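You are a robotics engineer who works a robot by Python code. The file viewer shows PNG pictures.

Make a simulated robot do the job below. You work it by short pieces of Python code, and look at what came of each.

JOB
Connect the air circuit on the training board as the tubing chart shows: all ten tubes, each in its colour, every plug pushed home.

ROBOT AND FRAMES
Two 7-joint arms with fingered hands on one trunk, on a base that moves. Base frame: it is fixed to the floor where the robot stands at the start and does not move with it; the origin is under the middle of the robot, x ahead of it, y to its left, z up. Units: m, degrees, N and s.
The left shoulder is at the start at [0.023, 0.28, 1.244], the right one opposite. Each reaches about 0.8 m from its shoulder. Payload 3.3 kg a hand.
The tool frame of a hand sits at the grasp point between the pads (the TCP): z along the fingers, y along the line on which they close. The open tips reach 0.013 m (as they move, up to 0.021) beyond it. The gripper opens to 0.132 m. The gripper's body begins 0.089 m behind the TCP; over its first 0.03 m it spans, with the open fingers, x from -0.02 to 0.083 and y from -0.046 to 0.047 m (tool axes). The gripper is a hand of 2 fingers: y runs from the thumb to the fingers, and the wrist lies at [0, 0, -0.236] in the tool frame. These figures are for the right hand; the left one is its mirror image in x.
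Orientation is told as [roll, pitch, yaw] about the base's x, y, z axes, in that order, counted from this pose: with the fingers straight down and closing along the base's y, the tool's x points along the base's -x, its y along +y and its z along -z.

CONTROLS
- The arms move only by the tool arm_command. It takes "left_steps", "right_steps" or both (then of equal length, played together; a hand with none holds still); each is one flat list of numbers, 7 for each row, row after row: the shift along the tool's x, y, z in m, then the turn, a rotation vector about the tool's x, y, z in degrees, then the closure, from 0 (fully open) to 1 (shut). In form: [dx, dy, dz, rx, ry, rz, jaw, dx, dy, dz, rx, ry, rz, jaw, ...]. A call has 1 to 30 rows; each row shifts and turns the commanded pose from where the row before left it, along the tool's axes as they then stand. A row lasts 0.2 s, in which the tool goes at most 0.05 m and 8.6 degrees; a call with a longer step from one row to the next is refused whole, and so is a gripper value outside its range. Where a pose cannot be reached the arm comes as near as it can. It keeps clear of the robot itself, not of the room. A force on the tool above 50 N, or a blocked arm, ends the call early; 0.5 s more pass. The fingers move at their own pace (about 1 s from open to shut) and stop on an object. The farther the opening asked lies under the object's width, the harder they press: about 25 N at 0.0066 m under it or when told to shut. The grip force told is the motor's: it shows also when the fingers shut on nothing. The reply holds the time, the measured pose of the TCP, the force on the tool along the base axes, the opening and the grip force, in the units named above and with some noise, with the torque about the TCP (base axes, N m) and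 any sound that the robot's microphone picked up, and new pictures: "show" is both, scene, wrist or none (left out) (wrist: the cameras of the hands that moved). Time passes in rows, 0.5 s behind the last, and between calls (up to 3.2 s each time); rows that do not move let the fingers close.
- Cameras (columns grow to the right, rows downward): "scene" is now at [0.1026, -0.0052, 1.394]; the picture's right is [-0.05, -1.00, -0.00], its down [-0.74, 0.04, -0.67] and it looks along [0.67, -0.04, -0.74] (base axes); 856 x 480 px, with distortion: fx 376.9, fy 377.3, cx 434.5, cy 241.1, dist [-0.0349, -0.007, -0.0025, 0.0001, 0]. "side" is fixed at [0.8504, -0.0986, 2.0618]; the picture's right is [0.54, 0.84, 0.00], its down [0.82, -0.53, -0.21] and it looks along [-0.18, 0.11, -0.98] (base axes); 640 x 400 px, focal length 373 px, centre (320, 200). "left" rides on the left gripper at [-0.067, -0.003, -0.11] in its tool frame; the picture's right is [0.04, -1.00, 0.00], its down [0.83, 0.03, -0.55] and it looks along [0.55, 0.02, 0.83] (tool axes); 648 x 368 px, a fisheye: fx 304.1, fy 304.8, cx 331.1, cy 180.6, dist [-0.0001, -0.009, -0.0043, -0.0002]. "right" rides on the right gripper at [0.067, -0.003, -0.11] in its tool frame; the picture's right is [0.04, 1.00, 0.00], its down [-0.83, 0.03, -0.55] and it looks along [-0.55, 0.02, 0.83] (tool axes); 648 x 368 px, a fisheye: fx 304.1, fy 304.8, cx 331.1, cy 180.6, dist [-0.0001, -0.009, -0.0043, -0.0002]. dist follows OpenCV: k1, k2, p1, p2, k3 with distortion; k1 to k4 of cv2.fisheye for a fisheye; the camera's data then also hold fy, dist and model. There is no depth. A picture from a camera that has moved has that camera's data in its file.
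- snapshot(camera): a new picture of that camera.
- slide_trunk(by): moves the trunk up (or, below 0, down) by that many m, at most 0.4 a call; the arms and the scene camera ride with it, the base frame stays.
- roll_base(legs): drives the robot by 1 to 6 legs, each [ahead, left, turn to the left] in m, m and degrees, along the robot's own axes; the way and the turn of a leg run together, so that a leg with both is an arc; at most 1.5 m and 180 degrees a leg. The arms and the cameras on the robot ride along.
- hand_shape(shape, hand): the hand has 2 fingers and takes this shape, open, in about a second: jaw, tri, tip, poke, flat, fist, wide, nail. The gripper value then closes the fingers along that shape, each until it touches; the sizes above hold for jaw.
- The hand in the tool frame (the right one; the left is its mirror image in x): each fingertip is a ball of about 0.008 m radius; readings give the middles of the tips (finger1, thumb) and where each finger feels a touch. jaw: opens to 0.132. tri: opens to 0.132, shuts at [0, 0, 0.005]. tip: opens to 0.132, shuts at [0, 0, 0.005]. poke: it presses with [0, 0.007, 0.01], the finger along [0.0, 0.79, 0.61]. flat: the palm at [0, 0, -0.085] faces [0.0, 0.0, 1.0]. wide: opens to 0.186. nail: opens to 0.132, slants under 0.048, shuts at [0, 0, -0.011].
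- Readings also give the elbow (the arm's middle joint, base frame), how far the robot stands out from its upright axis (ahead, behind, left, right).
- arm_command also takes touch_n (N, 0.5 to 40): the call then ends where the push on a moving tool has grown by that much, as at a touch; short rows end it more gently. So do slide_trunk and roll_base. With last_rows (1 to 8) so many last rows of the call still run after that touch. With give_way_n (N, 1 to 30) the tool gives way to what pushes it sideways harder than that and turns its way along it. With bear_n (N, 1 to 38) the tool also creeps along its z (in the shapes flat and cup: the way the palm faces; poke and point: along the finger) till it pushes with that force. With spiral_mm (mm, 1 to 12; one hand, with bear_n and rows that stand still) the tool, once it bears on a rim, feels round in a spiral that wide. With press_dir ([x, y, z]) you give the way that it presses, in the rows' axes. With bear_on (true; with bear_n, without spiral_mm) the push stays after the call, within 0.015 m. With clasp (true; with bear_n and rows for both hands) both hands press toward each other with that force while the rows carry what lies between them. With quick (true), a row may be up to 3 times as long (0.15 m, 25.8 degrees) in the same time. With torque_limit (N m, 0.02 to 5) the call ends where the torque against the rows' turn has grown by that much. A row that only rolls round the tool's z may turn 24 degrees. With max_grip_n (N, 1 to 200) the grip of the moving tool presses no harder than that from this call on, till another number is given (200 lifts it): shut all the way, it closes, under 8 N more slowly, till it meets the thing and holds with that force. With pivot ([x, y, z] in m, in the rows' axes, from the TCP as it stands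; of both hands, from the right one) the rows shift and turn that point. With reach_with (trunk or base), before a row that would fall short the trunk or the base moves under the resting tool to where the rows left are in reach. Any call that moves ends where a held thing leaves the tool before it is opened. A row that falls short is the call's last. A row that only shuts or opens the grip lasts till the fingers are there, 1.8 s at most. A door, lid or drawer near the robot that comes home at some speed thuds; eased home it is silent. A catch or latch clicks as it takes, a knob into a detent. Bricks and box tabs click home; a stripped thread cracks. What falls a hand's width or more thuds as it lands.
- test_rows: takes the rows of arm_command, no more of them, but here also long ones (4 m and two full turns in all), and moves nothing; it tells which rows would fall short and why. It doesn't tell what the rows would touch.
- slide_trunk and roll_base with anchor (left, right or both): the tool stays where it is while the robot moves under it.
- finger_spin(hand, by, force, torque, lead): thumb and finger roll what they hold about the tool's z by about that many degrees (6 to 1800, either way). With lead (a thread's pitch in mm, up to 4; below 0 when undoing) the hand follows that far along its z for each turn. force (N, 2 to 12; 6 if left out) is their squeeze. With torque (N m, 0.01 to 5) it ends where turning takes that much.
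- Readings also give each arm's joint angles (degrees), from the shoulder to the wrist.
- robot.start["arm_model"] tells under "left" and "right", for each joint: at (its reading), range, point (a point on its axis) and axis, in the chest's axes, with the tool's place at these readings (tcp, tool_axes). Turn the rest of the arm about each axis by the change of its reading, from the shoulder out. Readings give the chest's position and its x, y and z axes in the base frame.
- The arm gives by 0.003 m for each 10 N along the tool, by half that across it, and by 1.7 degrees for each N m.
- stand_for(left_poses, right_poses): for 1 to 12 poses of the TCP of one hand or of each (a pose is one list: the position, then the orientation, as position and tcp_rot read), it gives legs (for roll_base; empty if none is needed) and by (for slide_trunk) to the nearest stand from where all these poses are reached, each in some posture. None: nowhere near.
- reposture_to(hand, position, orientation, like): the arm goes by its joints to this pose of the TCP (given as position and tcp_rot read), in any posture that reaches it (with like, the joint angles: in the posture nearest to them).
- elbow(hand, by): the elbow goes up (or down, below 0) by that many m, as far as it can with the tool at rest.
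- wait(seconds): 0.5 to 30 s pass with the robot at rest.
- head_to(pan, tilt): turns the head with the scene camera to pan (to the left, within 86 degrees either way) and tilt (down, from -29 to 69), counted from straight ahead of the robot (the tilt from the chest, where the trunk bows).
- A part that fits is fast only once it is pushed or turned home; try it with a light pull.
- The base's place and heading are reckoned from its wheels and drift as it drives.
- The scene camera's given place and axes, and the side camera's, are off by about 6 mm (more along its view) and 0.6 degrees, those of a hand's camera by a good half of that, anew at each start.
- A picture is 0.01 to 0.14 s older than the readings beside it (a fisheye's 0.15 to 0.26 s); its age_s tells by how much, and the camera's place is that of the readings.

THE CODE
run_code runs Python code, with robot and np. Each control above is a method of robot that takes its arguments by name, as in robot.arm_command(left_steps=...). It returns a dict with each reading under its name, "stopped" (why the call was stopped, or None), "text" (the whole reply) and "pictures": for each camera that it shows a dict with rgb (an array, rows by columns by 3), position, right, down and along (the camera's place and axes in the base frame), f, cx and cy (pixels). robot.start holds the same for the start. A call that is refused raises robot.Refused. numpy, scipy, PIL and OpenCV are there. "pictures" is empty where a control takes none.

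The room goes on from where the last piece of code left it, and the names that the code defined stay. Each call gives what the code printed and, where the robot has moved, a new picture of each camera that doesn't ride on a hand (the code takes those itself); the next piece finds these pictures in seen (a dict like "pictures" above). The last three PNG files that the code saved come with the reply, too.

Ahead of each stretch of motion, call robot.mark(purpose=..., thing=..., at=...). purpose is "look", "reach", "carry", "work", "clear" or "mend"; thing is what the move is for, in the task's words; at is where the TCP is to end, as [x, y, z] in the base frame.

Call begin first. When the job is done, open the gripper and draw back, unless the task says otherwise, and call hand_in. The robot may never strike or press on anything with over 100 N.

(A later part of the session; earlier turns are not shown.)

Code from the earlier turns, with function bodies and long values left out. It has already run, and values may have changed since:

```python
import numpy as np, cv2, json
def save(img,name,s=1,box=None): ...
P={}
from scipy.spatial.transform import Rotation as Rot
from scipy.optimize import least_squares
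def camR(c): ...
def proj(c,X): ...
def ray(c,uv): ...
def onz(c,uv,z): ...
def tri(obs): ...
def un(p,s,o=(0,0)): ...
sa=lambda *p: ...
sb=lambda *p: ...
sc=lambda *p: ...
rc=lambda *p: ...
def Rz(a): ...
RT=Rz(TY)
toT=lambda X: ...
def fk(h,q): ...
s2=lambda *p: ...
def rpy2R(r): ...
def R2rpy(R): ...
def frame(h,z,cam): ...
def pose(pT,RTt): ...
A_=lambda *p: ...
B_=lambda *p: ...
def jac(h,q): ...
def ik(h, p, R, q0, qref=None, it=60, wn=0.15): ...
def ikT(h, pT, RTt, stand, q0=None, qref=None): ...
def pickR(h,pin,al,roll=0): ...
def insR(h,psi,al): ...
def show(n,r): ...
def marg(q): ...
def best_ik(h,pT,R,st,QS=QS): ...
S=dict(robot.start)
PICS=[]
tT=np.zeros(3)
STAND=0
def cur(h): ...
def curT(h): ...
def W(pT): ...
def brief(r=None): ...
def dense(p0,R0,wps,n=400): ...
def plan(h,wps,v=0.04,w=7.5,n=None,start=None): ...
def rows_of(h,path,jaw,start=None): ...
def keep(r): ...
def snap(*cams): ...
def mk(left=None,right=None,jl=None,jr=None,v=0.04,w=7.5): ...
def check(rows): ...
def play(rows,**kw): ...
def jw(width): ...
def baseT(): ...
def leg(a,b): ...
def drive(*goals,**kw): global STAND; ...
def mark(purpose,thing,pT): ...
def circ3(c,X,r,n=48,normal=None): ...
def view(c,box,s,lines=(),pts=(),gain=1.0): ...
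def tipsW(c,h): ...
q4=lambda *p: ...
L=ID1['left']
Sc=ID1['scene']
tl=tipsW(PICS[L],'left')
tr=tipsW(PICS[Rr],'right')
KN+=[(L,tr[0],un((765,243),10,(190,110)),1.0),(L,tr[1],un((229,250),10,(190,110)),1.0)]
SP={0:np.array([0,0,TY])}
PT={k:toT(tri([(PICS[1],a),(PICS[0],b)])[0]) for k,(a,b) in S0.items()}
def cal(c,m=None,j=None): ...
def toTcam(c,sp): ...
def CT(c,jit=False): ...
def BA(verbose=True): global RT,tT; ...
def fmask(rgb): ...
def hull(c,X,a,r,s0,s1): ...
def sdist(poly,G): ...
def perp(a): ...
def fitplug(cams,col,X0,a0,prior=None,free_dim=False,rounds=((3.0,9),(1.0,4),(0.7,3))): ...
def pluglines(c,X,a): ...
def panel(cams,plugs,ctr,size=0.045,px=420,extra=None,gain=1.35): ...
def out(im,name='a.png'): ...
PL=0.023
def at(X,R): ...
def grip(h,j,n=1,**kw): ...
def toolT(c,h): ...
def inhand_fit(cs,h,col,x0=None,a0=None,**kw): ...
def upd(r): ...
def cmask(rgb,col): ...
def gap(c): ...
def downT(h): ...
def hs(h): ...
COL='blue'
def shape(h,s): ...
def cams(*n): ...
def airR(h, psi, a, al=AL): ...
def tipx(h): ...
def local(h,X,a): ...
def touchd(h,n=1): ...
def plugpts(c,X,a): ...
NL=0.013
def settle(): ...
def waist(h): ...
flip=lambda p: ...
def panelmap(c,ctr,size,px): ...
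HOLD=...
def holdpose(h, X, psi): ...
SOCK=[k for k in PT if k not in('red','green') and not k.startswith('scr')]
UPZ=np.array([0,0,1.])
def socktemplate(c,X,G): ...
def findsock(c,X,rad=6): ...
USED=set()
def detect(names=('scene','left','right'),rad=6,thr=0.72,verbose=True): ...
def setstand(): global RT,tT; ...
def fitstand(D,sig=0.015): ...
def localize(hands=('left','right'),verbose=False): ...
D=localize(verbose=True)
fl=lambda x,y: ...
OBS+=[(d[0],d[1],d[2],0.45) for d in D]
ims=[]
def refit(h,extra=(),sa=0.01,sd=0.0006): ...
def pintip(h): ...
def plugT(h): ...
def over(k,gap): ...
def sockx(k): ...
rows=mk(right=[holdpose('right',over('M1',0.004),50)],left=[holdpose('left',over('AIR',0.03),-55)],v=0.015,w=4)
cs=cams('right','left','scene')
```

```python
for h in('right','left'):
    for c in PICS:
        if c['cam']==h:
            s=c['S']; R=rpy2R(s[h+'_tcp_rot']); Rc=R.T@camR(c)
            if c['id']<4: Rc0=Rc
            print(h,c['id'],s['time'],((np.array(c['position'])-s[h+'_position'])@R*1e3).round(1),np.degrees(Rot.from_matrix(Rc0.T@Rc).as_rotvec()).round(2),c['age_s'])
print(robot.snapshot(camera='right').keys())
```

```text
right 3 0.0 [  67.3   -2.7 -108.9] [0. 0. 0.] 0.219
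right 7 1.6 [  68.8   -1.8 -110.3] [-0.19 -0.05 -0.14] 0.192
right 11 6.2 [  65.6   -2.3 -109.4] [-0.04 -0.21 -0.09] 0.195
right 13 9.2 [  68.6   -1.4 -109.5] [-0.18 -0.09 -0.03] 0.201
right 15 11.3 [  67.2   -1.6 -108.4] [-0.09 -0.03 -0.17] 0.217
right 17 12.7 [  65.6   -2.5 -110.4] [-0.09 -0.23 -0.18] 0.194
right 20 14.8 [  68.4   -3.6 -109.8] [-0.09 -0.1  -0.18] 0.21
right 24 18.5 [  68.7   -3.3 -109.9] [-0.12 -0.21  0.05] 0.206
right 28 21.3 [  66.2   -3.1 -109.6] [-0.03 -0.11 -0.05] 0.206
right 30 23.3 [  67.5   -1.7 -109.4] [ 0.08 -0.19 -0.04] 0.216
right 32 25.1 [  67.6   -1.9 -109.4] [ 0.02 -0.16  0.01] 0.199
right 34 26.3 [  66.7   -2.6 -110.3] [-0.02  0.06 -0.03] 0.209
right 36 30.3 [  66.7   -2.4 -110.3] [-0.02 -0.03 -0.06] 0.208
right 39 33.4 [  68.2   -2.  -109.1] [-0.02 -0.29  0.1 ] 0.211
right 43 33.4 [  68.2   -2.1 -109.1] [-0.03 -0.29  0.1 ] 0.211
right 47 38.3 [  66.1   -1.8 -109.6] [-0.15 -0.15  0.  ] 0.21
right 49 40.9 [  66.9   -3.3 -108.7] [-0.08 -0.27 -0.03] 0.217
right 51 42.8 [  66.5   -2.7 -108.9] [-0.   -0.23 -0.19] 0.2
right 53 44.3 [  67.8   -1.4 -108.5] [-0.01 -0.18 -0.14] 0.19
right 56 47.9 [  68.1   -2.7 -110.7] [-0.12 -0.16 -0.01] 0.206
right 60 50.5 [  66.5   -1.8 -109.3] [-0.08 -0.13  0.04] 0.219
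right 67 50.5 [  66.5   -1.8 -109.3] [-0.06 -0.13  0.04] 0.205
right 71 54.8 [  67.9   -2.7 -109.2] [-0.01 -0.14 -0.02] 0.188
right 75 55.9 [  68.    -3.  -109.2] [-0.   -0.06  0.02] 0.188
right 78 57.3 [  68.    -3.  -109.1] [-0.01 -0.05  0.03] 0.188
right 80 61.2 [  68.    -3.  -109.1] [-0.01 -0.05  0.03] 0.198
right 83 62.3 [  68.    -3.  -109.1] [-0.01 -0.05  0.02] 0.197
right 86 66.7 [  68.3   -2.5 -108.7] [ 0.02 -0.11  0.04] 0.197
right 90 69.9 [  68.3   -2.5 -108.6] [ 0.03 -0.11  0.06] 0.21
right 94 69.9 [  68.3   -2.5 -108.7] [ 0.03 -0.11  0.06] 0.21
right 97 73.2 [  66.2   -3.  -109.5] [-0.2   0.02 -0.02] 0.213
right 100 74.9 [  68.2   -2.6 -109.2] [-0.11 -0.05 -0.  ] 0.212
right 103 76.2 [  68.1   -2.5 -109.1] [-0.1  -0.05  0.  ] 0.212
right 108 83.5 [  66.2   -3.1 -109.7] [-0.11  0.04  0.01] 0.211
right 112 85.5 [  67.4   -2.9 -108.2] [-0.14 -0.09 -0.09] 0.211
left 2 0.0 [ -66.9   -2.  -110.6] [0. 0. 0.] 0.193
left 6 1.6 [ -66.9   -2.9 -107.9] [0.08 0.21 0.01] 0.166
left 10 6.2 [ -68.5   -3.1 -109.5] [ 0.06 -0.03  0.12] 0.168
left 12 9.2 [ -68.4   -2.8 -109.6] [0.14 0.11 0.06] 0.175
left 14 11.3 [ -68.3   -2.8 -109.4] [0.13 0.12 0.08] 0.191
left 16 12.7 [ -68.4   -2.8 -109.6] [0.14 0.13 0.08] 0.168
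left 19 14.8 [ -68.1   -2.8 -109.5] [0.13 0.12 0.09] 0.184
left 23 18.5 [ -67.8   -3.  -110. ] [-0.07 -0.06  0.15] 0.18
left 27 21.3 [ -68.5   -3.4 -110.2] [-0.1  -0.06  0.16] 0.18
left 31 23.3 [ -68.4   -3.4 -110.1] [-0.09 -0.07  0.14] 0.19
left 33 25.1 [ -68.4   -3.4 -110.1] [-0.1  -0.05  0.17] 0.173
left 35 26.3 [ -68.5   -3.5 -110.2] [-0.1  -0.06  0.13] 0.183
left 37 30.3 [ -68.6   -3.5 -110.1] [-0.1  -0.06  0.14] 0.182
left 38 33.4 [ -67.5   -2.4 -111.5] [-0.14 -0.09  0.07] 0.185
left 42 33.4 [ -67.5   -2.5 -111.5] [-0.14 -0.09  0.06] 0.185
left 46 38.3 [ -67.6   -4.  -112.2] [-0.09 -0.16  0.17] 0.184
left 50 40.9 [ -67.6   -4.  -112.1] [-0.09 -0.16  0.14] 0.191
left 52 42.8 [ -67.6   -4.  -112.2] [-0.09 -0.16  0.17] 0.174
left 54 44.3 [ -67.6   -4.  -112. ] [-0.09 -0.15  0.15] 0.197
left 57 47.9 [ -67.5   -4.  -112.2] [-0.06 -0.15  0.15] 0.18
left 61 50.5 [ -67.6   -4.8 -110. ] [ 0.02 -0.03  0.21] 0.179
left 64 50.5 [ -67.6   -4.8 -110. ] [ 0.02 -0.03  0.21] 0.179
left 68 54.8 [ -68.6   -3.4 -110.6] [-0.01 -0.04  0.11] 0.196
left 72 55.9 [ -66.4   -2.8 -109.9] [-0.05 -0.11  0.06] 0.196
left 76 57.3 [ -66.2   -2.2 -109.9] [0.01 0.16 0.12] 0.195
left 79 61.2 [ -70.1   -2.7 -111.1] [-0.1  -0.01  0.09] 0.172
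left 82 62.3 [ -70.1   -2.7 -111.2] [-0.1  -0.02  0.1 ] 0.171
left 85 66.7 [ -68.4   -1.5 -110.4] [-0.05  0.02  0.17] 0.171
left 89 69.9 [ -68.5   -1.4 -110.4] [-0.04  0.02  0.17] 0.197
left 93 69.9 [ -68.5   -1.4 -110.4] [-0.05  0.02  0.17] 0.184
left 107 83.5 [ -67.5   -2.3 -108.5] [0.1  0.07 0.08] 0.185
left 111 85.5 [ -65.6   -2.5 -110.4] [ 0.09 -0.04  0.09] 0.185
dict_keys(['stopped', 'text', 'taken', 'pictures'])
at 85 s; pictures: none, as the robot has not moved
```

```python
MC={}
for h in('left','right'):
    Rs=[rpy2R(c['S'][h+'_tcp_rot']).T@camR(c) for c in PICS if c['cam']==h]
    MC[h]=(np.array([0.0674*(1 if h=='right' else -1),-0.0027,-0.1098]),Rot.from_matrix(np.array(Rs)).mean().as_matrix())
def tool_from_cam(c):
    t,Rc=MC[c['cam']]; R=camR(c)@Rc.T; return np.array(c['position'])-R@t,R
def fixS(s,c):
    p,R=tool_from_cam(c); s[c['cam']+'_position']=list(p); s[c['cam']+'_tcp_rot']=list(R2rpy(R))
for c in PICS:
    if c['cam'] in MC:
        for d in PICS:
            if d['S']['time']==c['S']['time']: fixS(d['S'],c)
def sync():
    for h in('left','right'): fixS(S,robot.snapshot(camera=h)['pictures'][h])
_upd=upd
def upd(r):
    _upd(r)
    if 'time' in r: sync()
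    return r
sync()
L,Rr_,Sc=10,11,8
tl=tipsW(PICS[L],'left'); tr=tipsW(PICS[Rr_],'right')
KN=[(L,tl[0],un((249,270),7,(220,130)),1.0),(L,tl[1],un((1212,226),7,(220,130)),1.0),(Rr_,tr[1],un((385,238),7,(220,130)),1.0),(Rr_,tr[0],un((1205,262),7,(220,130)),1.0)]
KN+=[(Sc,X,un(p,8,(270,230)),0.7) for X,p in [(tl[1],(299,175)),(tl[0],(372,445)),(tr[0],(1187,613))]]
KN+=[(L,tr[0],un((765,243),10,(190,110)),1.0),(L,tr[1],un((229,250),10,(190,110)),1.0)]
snap('left','right','scene')
D=detect(('left','right'),rad=4,thr=0.82); OBS+=[(d[0],d[1],d[2],0.45) for d in D]
BA(2)
refit('left'); refit('right'); print('pin-socket',(pintip('right')-PT['M1'])*1e3, PT['M1'],PT['AIR'])
out(panel(cams('right','left','scene'),[plugT('right')],PT['M1']+[0,0,0.012],0.035,580,extra=sockx('M1')))
```

```text
Traceback (most recent call last):
  File "code53", line 21, in <module>
    sync()
    ~~~~^^
  File "code53", line 15, in sync
    for h in('left','right'): fixS(S,robot.snapshot(camera=h)['pictures'][h])
                              ~~~~^^^^^^^^^^^^^^^^^^^^^^^^^^^^^^^^^^^^^^^^^^^
  File "code53", line 9, in fixS
    p,R=tool_from_cam(c); s[c['cam']+'_position']=list(p); s[c['cam']+'_tcp_rot']=list(R2rpy(R))
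        ~~~~~~~~~~~~~^^^
  File "code53", line 7, in tool_from_cam
    t,Rc=MC[c['cam']]; R=camR(c)@Rc.T; return np.array(c['position'])-R@t,R
            ~^^^^^^^
KeyError: 'cam'
at 85 s; pictures: none, as the robot has not moved
```

```python
def sync():
    for h in('left','right'): fixS(S,dict(robot.snapshot(camera=h)['pictures'][h],cam=h))
sync()
L,Rr_,Sc=10,11,8
tl=tipsW(PICS[L],'left'); tr=tipsW(PICS[Rr_],'right')
KN=[(L,tl[0],un((249,270),7,(220,130)),1.0),(L,tl[1],un((1212,226),7,(220,130)),1.0),(Rr_,tr[1],un((385,238),7,(220,130)),1.0),(Rr_,tr[0],un((1205,262),7,(220,130)),1.0)]
KN+=[(Sc,X,un(p,8,(270,230)),0.7) for X,p in [(tl[1],(299,175)),(tl[0],(372,445)),(tr[0],(1187,613))]]
KN+=[(L,tr[0],un((765,243),10,(190,110)),1.0),(L,tr[1],un((229,250),10,(190,110)),1.0)]
snap('left','right','scene')
D=detect(('left','right'),rad=4,thr=0.82); OBS+=[(d[0],d[1],d[2],0.45) for d in D]
BA(2)
refit('left'); refit('right'); print('pin-socket',(pintip('right')-PT['M1'])*1e3, PT['M1'],PT['AIR'])
out(panel(cams('right','left','scene'),[plugT('right')],PT['M1']+[0,0,0.012],0.035,580,extra=sockx('M1')))
```

```text
left M1 0.89 [2.1 3.5]
0 scene 24 rms 0.27 worst MArl 0.6 jit [ 0.  -0.1 -0.1] [ 0.03 -0.02  0.02]
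1 side 25 rms 0.25 worst scr2 0.6 jit [ 0. -0. -0.] [-0. -0.  0.]
4 scene 25 rms 0.35 worst AIR 1.1 jit [-0.  0. -0.] [ 0.01  0.   -0.03]
7 right 4 rms 0.51 worst REb 1.0 jit [0.  0.2 0. ] [-0.04 -0.01  0.02]
8 scene 5 rms 0.13 worst red 0.3 jit [-0.   0.1 -0. ] [-0.05  0.   -0.  ]
   tip 8 [-0.4  0.3]
   tip 8 [-0.7 -0.2]
   tip 8 [0.6 0.4]
10 left 7 rms 0.18 worst CR 0.3 jit [-0.1 -0.1  0.3] [-0.01 -0.04 -0.01]
   tip 10 [1.3 0.8]
   tip 10 [-0.9  0. ]
   tip 10 [ 0.9 -0.9]
   tip 10 [ 1.3 -0.7]
11 right 7 rms 0.49 worst CR 1.4 jit [ 0.3 -0.4 -0. ] [ 0.07  0.06 -0.05]
   tip 11 [0.9 1.3]
   tip 11 [-1.1  0.6]
107 left 10 rms 0.45 worst AIR 0.9 jit [ 0.5  0.4 -0.4] [-0.07  0.08  0.01]
108 right 11 rms 0.32 worst STy 0.6 jit [-0.3 -0.4 -0.2] [ 0.04 -0.04  0.04]
109 scene 12 rms 0.27 worst AIR 0.7 jit [ 0.1 -0.1  0.2] [0.   0.01 0.  ]
114 left 1 rms 0.71 worst M1 0.9 jit [-0.3 -0.6 -0.2] [ 0.09 -0.06  0.01]
scene [ 4.8 -4.2  4.4] [-0.38  0.07 -0.34]
side [ 2.  -0.5 -3.4] [-0.1  -0.06  0.01]
left [ 4.4 -1.3 -3. ] [-0.28 -0.1   0.09]
right [-2.  -0.5 -4.4] [0.09 0.11 0.09]
stand 0 [ 0.0027 -0.0045] -11.92
stand 1 [ 0.0017 -0.0068] -11.76
stand 2 [ 0.0017 -0.0169] -11.53
left plug vs tips mm: out 0.7 along 0.5 side 0.3 | alpha 37.9 side -1.6
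right plug vs tips mm: out -1.2 along -0.2 side 0.2 | alpha 38.0 side -0.9
pin-socket [ 0.9459 -1.9728  3.1965] [0.453  0.5971 0.9012] [0.4521 0.6942 0.9088]
at 85 s; pictures: a.png
```

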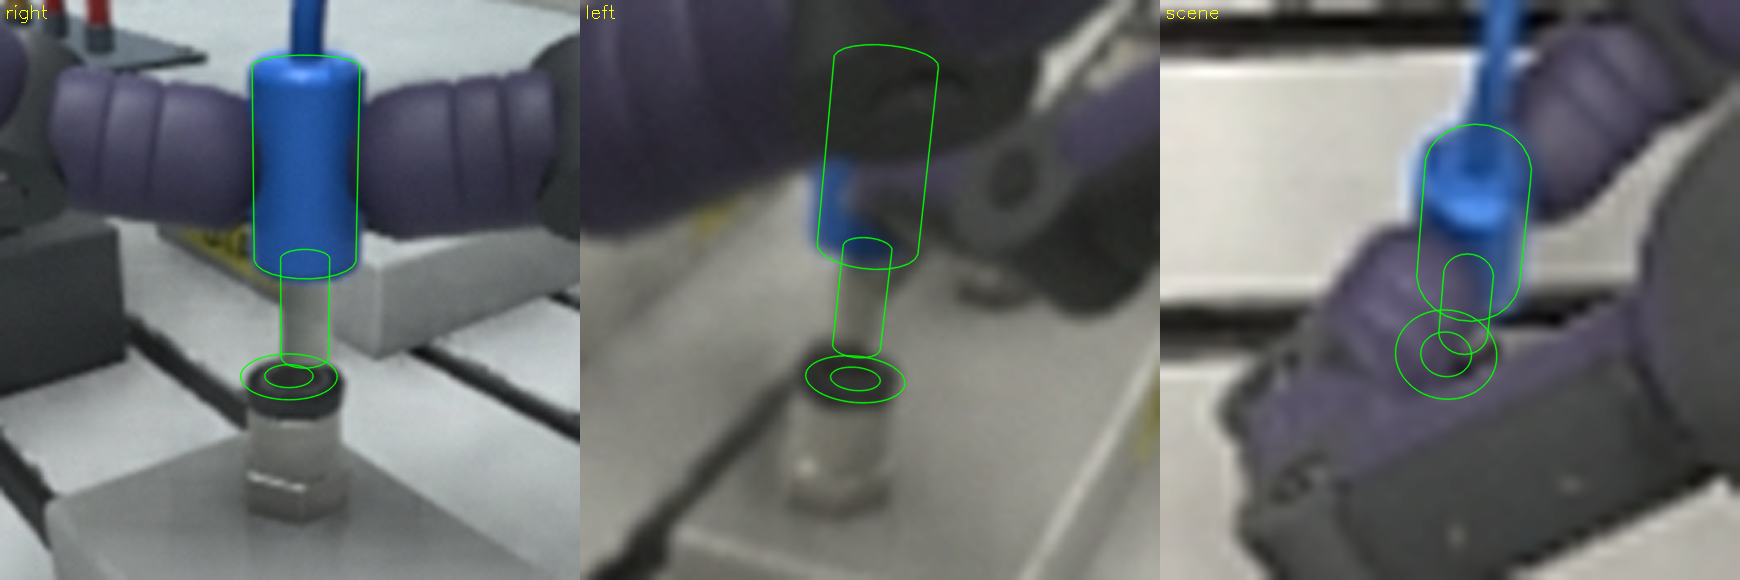

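```python
def st(h,k):
    print(h,'pin-socket mm',((pintip(h)-PT[k])*1e3).round(1),'F',RT.T@np.array(S.get(h+'_mean force',S[h+'_contact_force'])),'w',S[h+'_grip_width'],'g',S[h+'_finger_force'],'touch',S.get(h+'_touch'))
def sounds(r): print([l for l in r['text'].split('\n') if any(w in l for w in('sound','click','thud','stopped','felt','spiral','heard','sank'))], {k:r[k] for k in r if k not in robot.start and 'touch' not in k and 'mean' not in k and 'allow' not in k})
def nudge(h,d,**kw):
    p,R=curT(h); return play(mk(**{h:[(p+np.array(d),R)]},v=kw.pop('v',0.004)),**kw)
mark('work','blue plug',over('M1',-NL))
p,R=curT('right')
r=play(mk(right=[(p+[-0.0002,0.0018,-0.001],R),(p+[-0.0002,0.0018,-0.018],R)],v=0.002),touch_n=4,max_grip_n=22); sounds(r); settle(); st('right','M1')
snap('left','right','scene')
out(panel(cams('right','left','scene'),[],PT['M1']+[0,0,0.008],0.035,580))
```

```text
STOP stopped in row 7 (right hand): the force on the tool changed by as much as was asked; the commanded pose now lies on the row's line, as far along as the tool got
["stopped in row 7 (right hand): the force on the tool changed by as much as was asked; the commanded pose now lies on the row's line, as far along as the tool got"] {'stopped in row 7 (right hand)': "the force on the tool changed by as much as was asked; the commanded pose now lies on the row's line, as far along as the tool got"}
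right pin-socket mm [-0.5  1.2 -1.4] F [ 1.2165 -1.6603  0.67  ] w 0.0077 g 22.0 touch [[0.0001, 0.0059, -0.0097], [0.0011, -0.0066, -0.0101]]
at 88 s; pictures: scene, side, a.png
```

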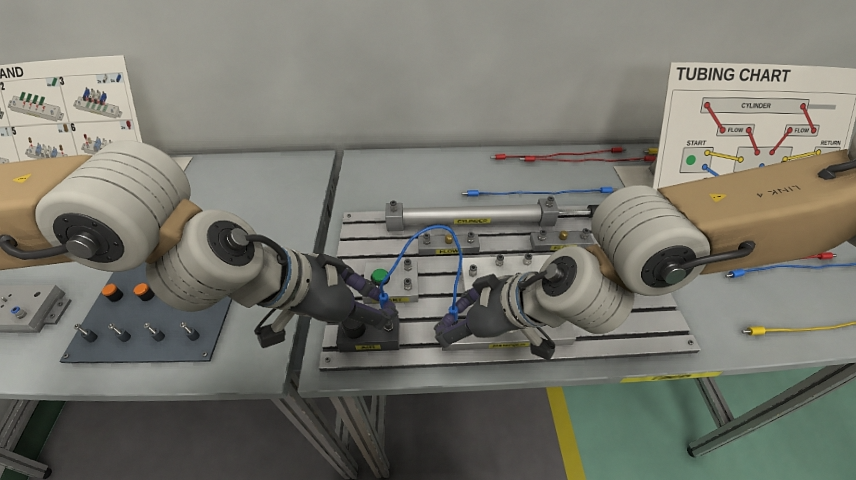

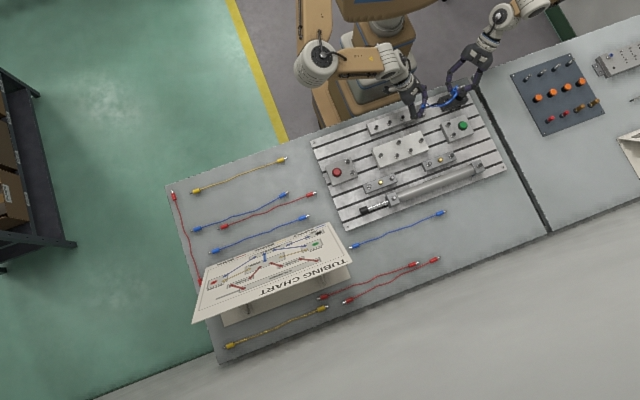

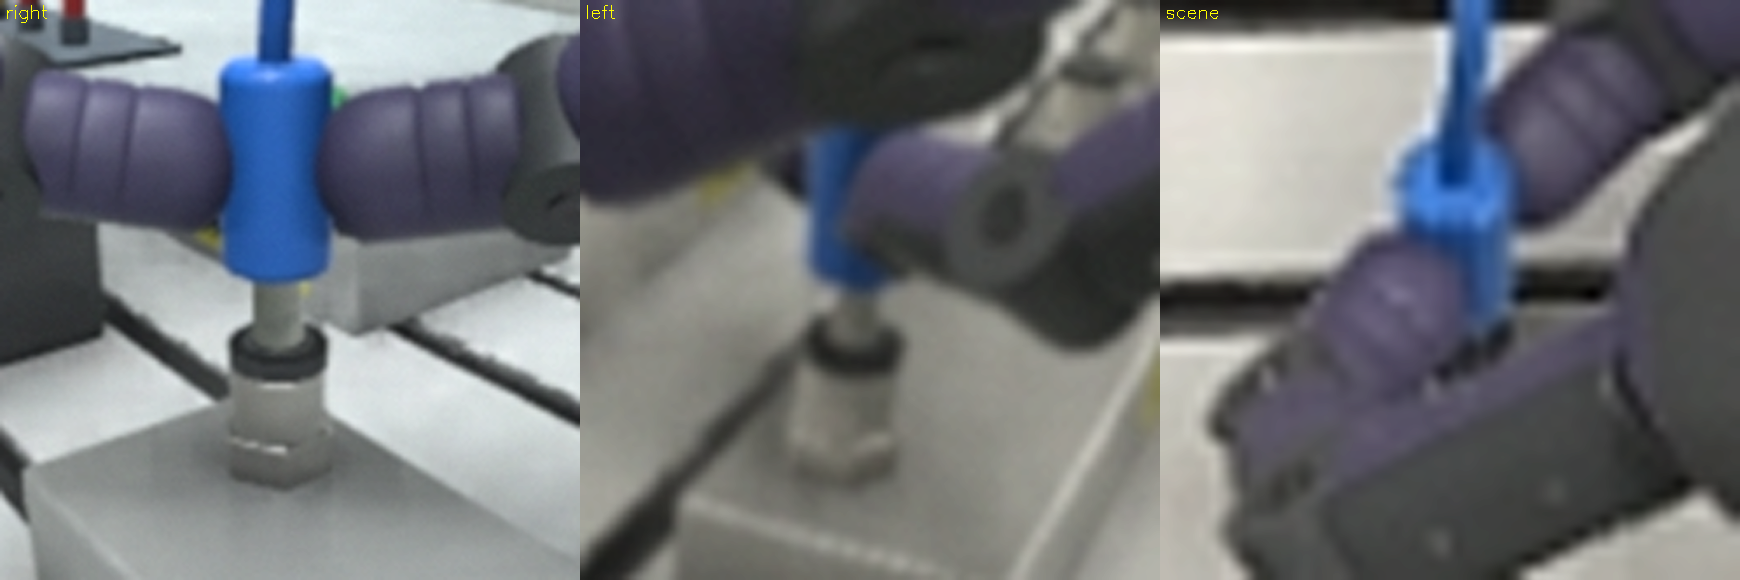

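```python
def press(h,N,n=6,lat=(0,0,0),**kw):
    R=curT(h)[1]; d=list(R.T@np.array(lat,float))
    rows=[float(x) for x in d]+[0,0,0,1.0]+[0,0,0,0,0,0,1.0]*(n-1)
    r=upd(robot.arm_command(**{h+'_steps':rows},bear_n=N,press_dir=downT(h),**kw)); return r
r=press('right',12,lat=(0.0003,-0.0005,0)); sounds(r); st('right','M1'); print(S['time'])
snap('left','right','scene')
out(panel(cams('right','left','scene'),[],PT['M1']+[0,0,0.008],0.035,580))
```

```text
[] {}
right pin-socket mm [ 1.   0.5 -8. ] F [ 1.2776 -2.2602  7.2   ] w 0.0084 g 22.4 touch [[0.0006, 0.0054, -0.0107], [0.0016, -0.0056, -0.0089]]
89.8
at 90 s; pictures: scene, side, a.png
```

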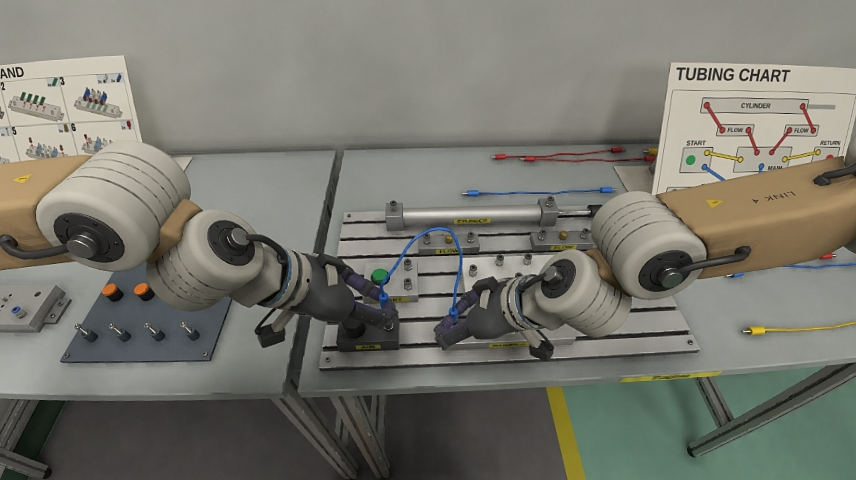

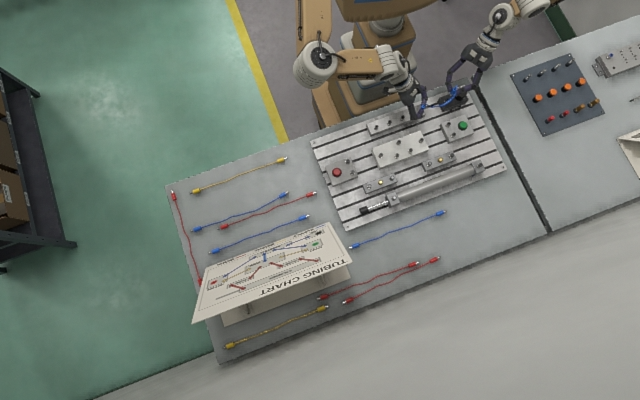

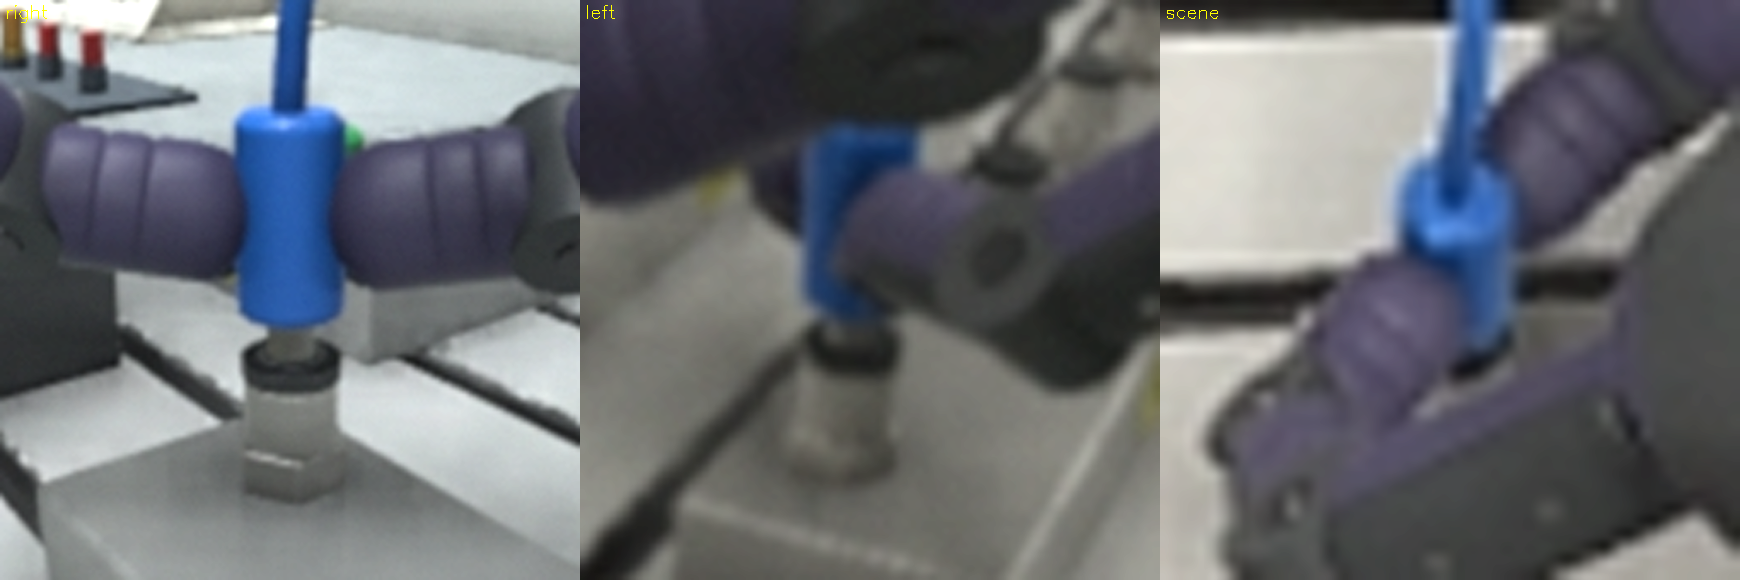

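```python
r=press('right',16,n=7,lat=(0.0002,-0.0005,0)); sounds(r); st('right','M1'); print(S['time'],S['right_contact_force'])
snap('left','right','scene')
out(panel(cams('right','left','scene'),[],PT['M1']+[0,0,0.008],0.035,580))
```

```text
['heard: snap'] {'heard': 'snap'}
right pin-socket mm [  0.7  -0.1 -12.6] F [ 0.65   -2.2352 13.57  ] w 0.009 g 22.2 touch [[0.0022, 0.0067, -0.009], [0.0021, -0.0072, -0.0096]]
91.6 [-0.4, -2.0, 9.4]
at 92 s; pictures: scene, side, a.png
```

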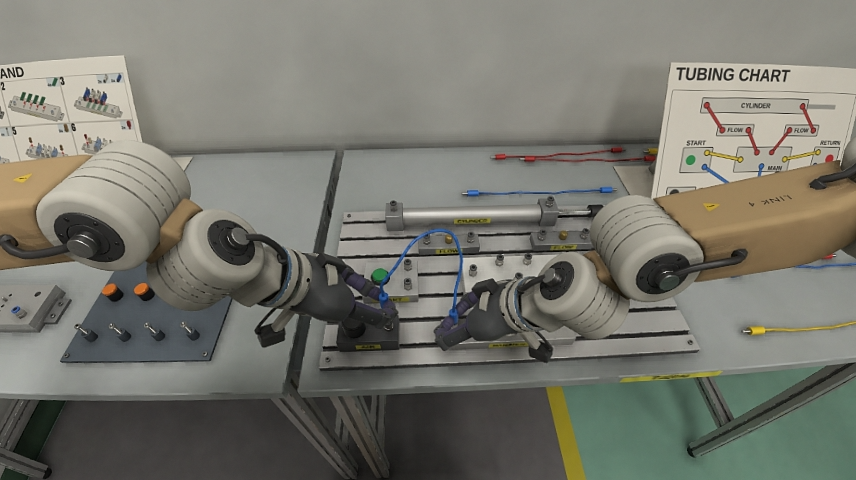

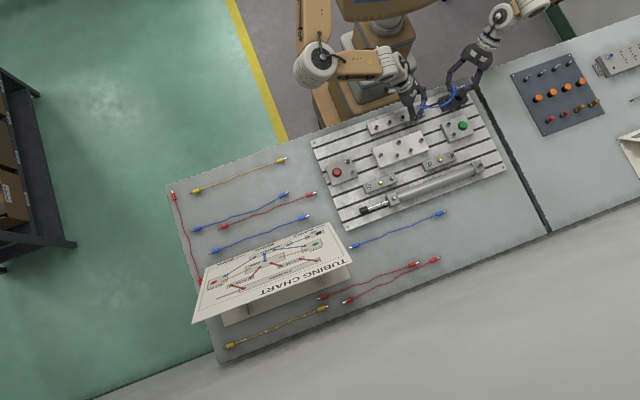

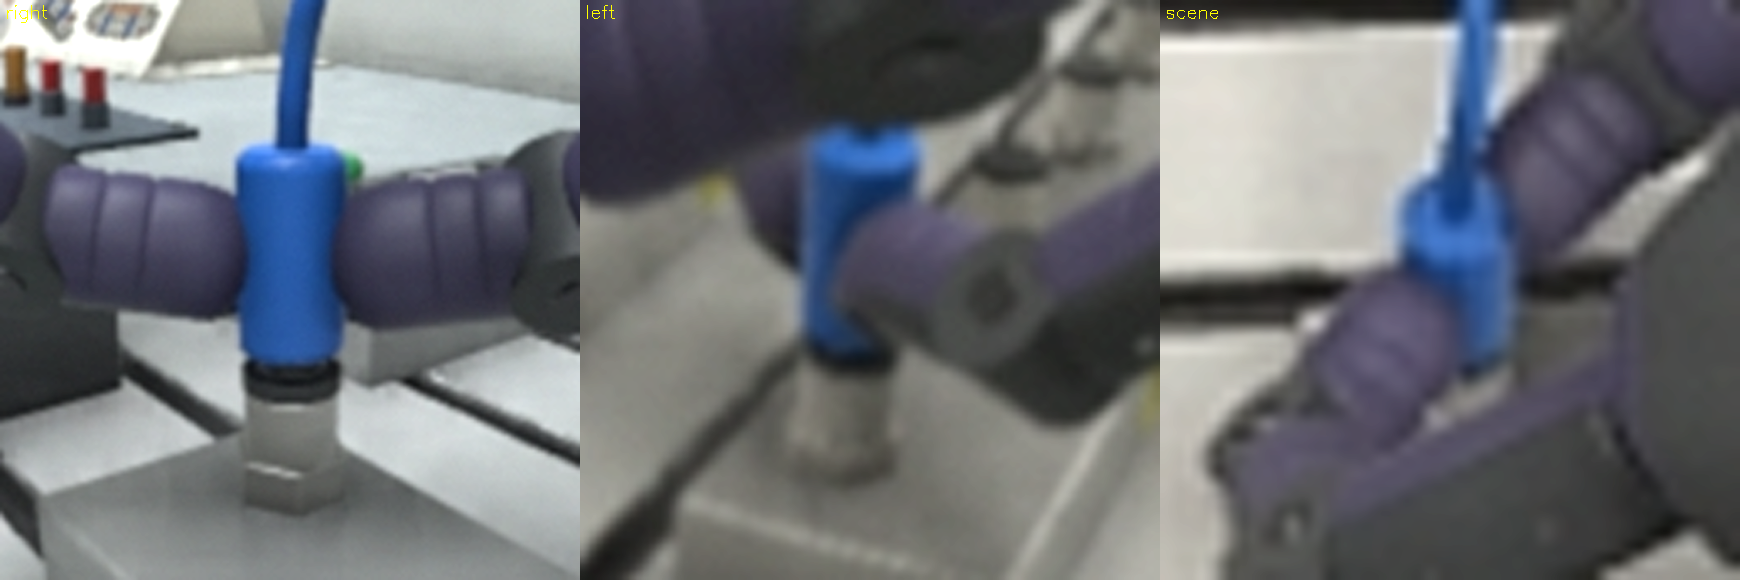

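```python
r=press('right',18,n=5); sounds(r); st('right','M1')
snap('left','right'); im=[panel(cams('right','left'),[],PT['M1']+[0,0,0.004],0.02,500)]
F0=(RT.T@np.array(S['right_contact_force']))[2]
r=nudge('right',(0,0,0.008),v=0.002,touch_n=F0+5); sounds(r); settle(); st('right','M1')
snap('left','right'); im.append(panel(cams('right','left'),[],PT['M1']+[0,0,0.004],0.02,500)); out(im)
```

```text
[] {}
right pin-socket mm [ -0.   -0.3 -13.2] F [ 0.2506 -2.929  15.18  ] w 0.0096 g 22.2 touch [[0.0025, 0.0056, -0.0095], [0.0019, -0.0076, -0.0105]]
[] {}
right pin-socket mm [  0.2   0.1 -13.5] F [ 0.0516 -0.6529  1.29  ] w 0.0085 g 22.5 touch [[0.0006, 0.0056, -0.0089], [0.0009, -0.0071, -0.0101]]
at 95 s; pictures: scene, side, a.png
```

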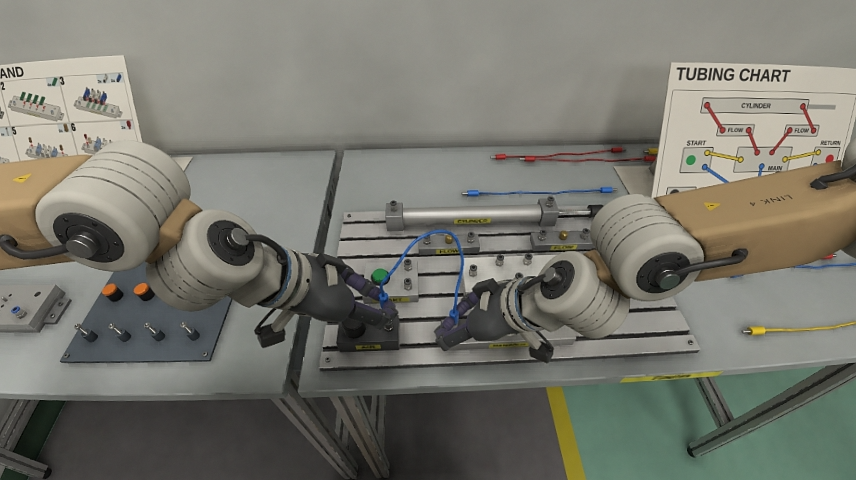

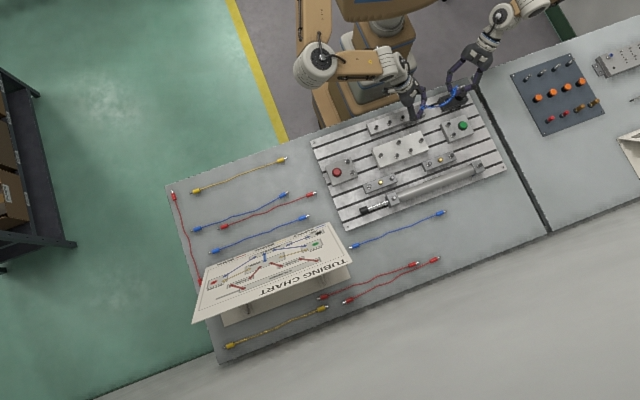

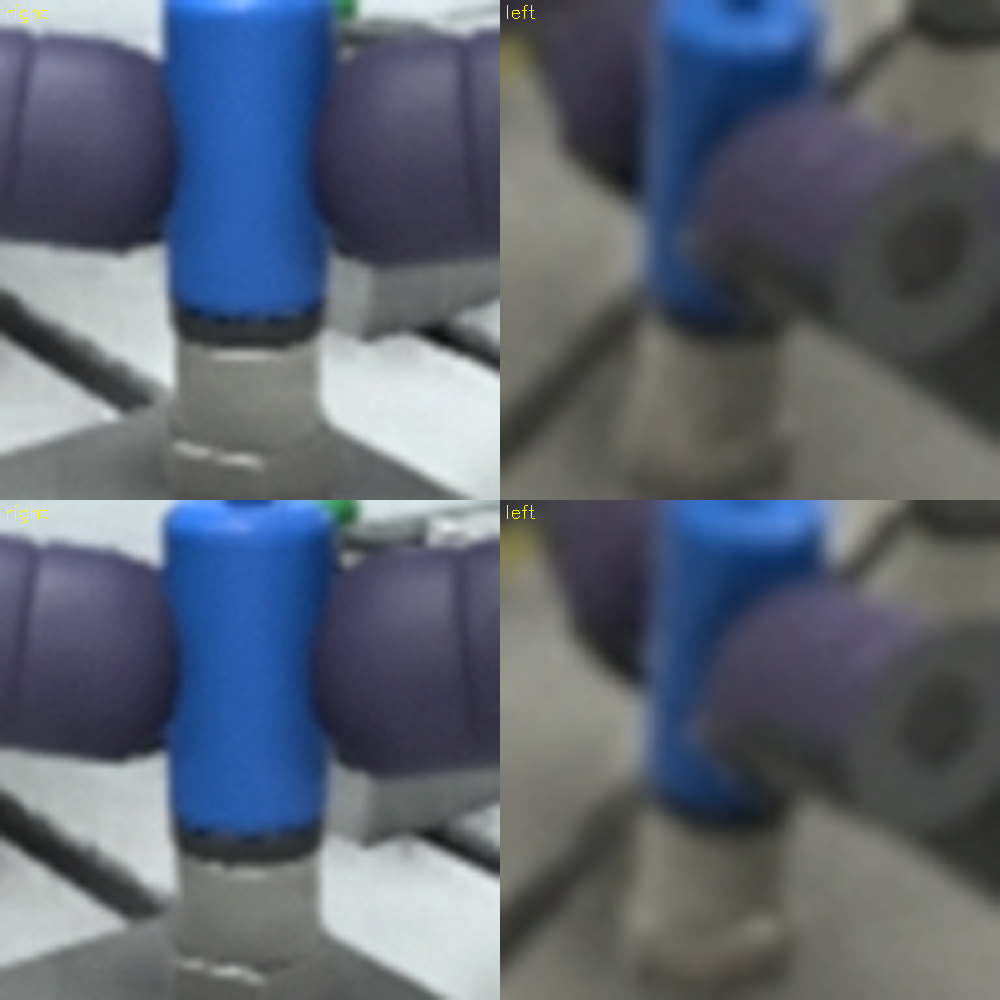

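```python
r=nudge('right',(0,0,0.007),v=0.002,touch_n=6); sounds(r); print(S['right_contact_force']); settle(); st('right','M1')
snap('left','right'); out(panel(cams('right','left'),[],PT['M1']+[0,0,0.004],0.02,500))
```

```text
STOP stopped in row 5 (right hand): the force on the tool changed by as much as was asked; the commanded pose now lies on the row's line, as far along as the tool got
["stopped in row 5 (right hand): the force on the tool changed by as much as was asked; the commanded pose now lies on the row's line, as far along as the tool got"] {'stopped in row 5 (right hand)': "the force on the tool changed by as much as was asked; the commanded pose now lies on the row's line, as far along as the tool got"}
[0.0, -0.5, -1.0]
right pin-socket mm [-0.2 -0.9 -9.9] F [-0.2762 -0.5973 -0.45  ] w 0.0071 g 21.7 touch [[0.0013, 0.0064, -0.0088], [0.0005, -0.0062, -0.0092]]
at 98 s; pictures: scene, side, a.png
```

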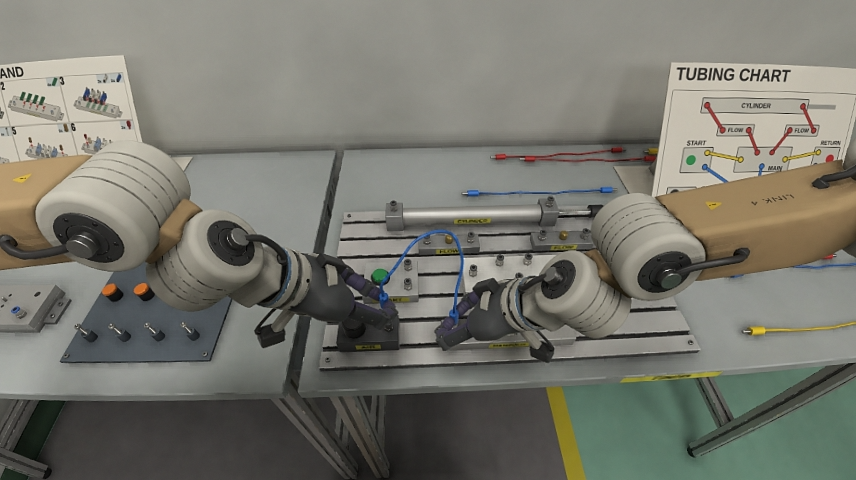

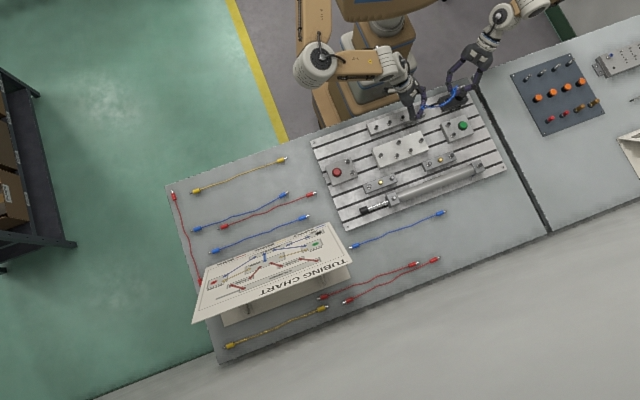

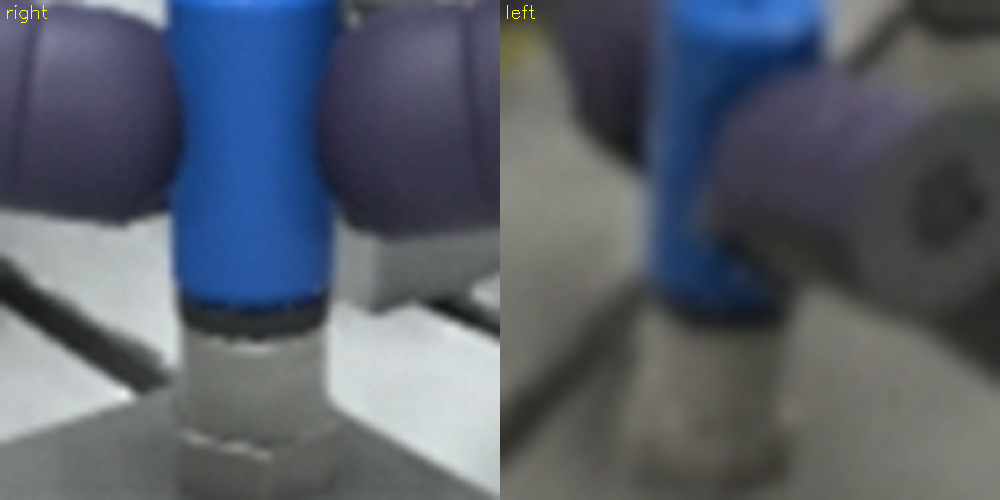

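```python
USED.add('M1')
def hd(psi): return np.array([np.cos(np.radians(psi)),np.sin(np.radians(psi)),0])
p,R=curT('right')
mark('clear','blue plug',p-hd(50)*0.03+[0,0,0.05])
grip('right',jw(0.024))
rows=mk(right=[(p-hd(50)*0.022+[0,0,0.012],R),(p-hd(50)*0.032+[0,0,0.052],R)],left=[holdpose('left',over('AIR',0.004),-55)],v=0.02,w=4)
mark('carry','blue plug',over('AIR',0.004))
r=play(rows); settle(); snap('left','right','scene'); refit('left'); st('left','AIR')
PANEL=(cams('left','right'),PT['AIR']+[0,0,0.006],0.02,700)
out(panel(PANEL[0],[plugT('left')],*PANEL[1:],extra=sockx('AIR'),gain=1.8))
```

```text
left plug vs tips mm: out 0.9 along -0.0 side 0.2 | alpha 37.9 side -0.5
left pin-socket mm [-1.3 -0.1  3.9] F [-0.2008 -0.3165 -0.01  ] w 0.0114 g 16.2 touch [[-0.0001, 0.0056, 0.004], [-0.0003, -0.007, 0.0041]]
at 101 s; pictures: scene, side, a.png
```

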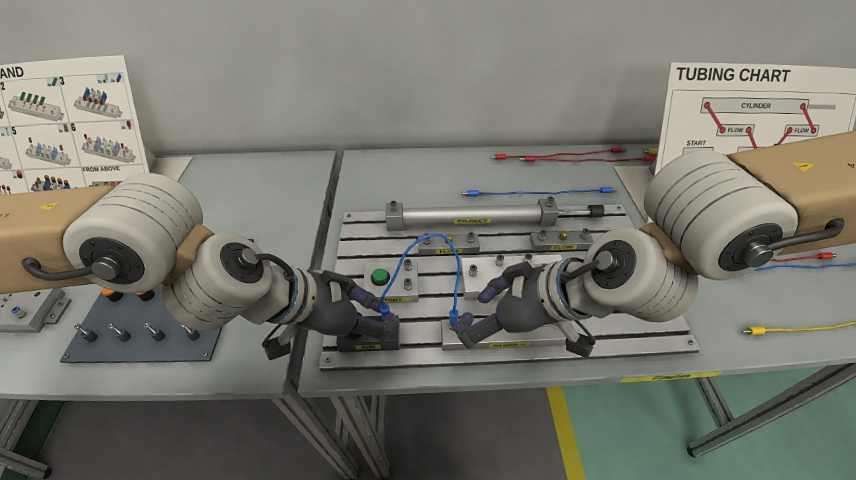

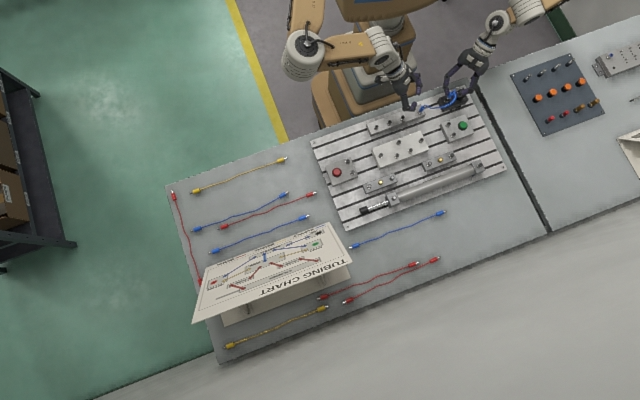

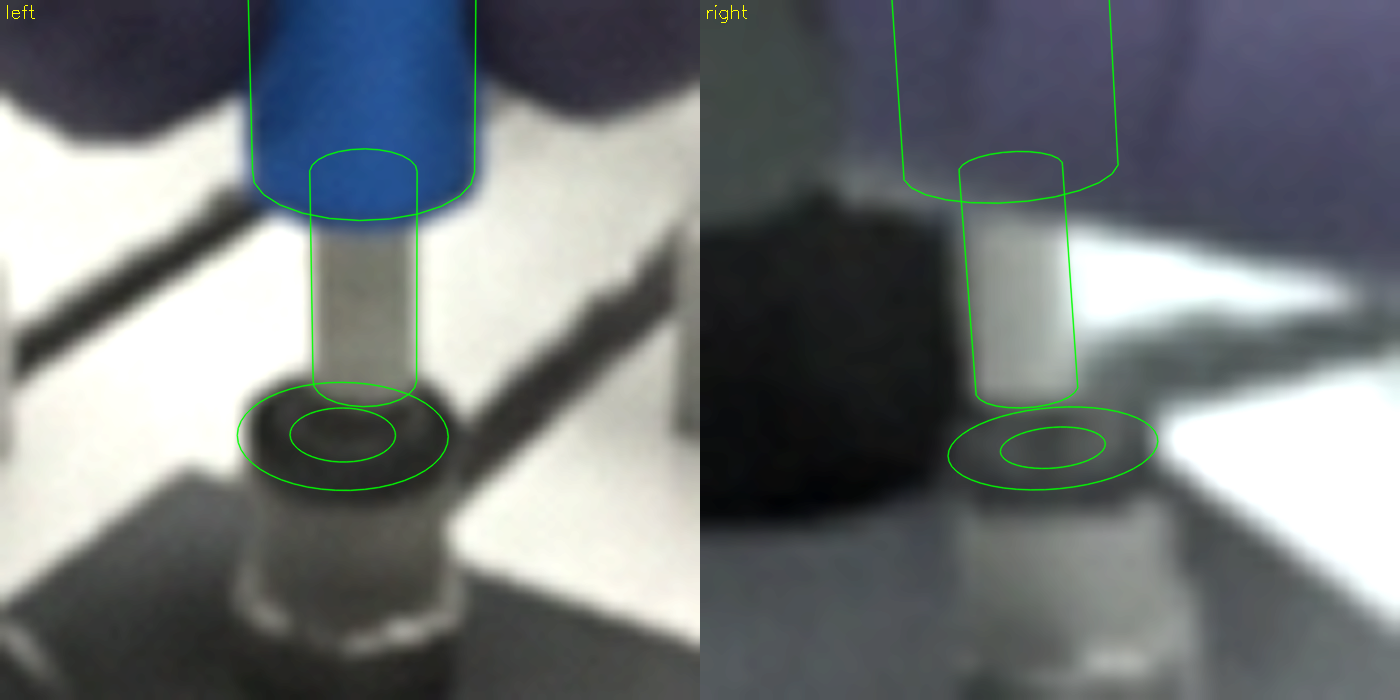

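```python
def enter(h,k,d,g=22):
    mark('work',COL+' plug',over(k,-NL))
    p,R=curT(h); gp=(pintip(h)-PT[k])[2]
    r=play(mk(**{h:[(p+[d[0],d[1],-max(gp-0.003,0.0003)],R),(p+[d[0],d[1],-gp-0.008],R)]},v=0.002),touch_n=4,max_grip_n=g); settle(); st(h,k); snap('left','right'); return r
enter('left','AIR',(0.0013,-0.0005))
out(panel(cams('left','right'),[],PT['AIR']+[0,0,0.006],0.02,600,gain=1.8))
```

```text
STOP stopped in row 7 (left hand): the force on the tool changed by as much as was asked; the commanded pose now lies on the row's line, as far along as the tool got
left pin-socket mm [-0.6 -1.  -3.8] F [-0.7513 -0.4697 -2.48  ] w 0.0113 g 22.1 touch [[0.0, 0.0058, 0.0038], [0.0, -0.0063, 0.0027]]
at 103 s; pictures: scene, side, a.png
```

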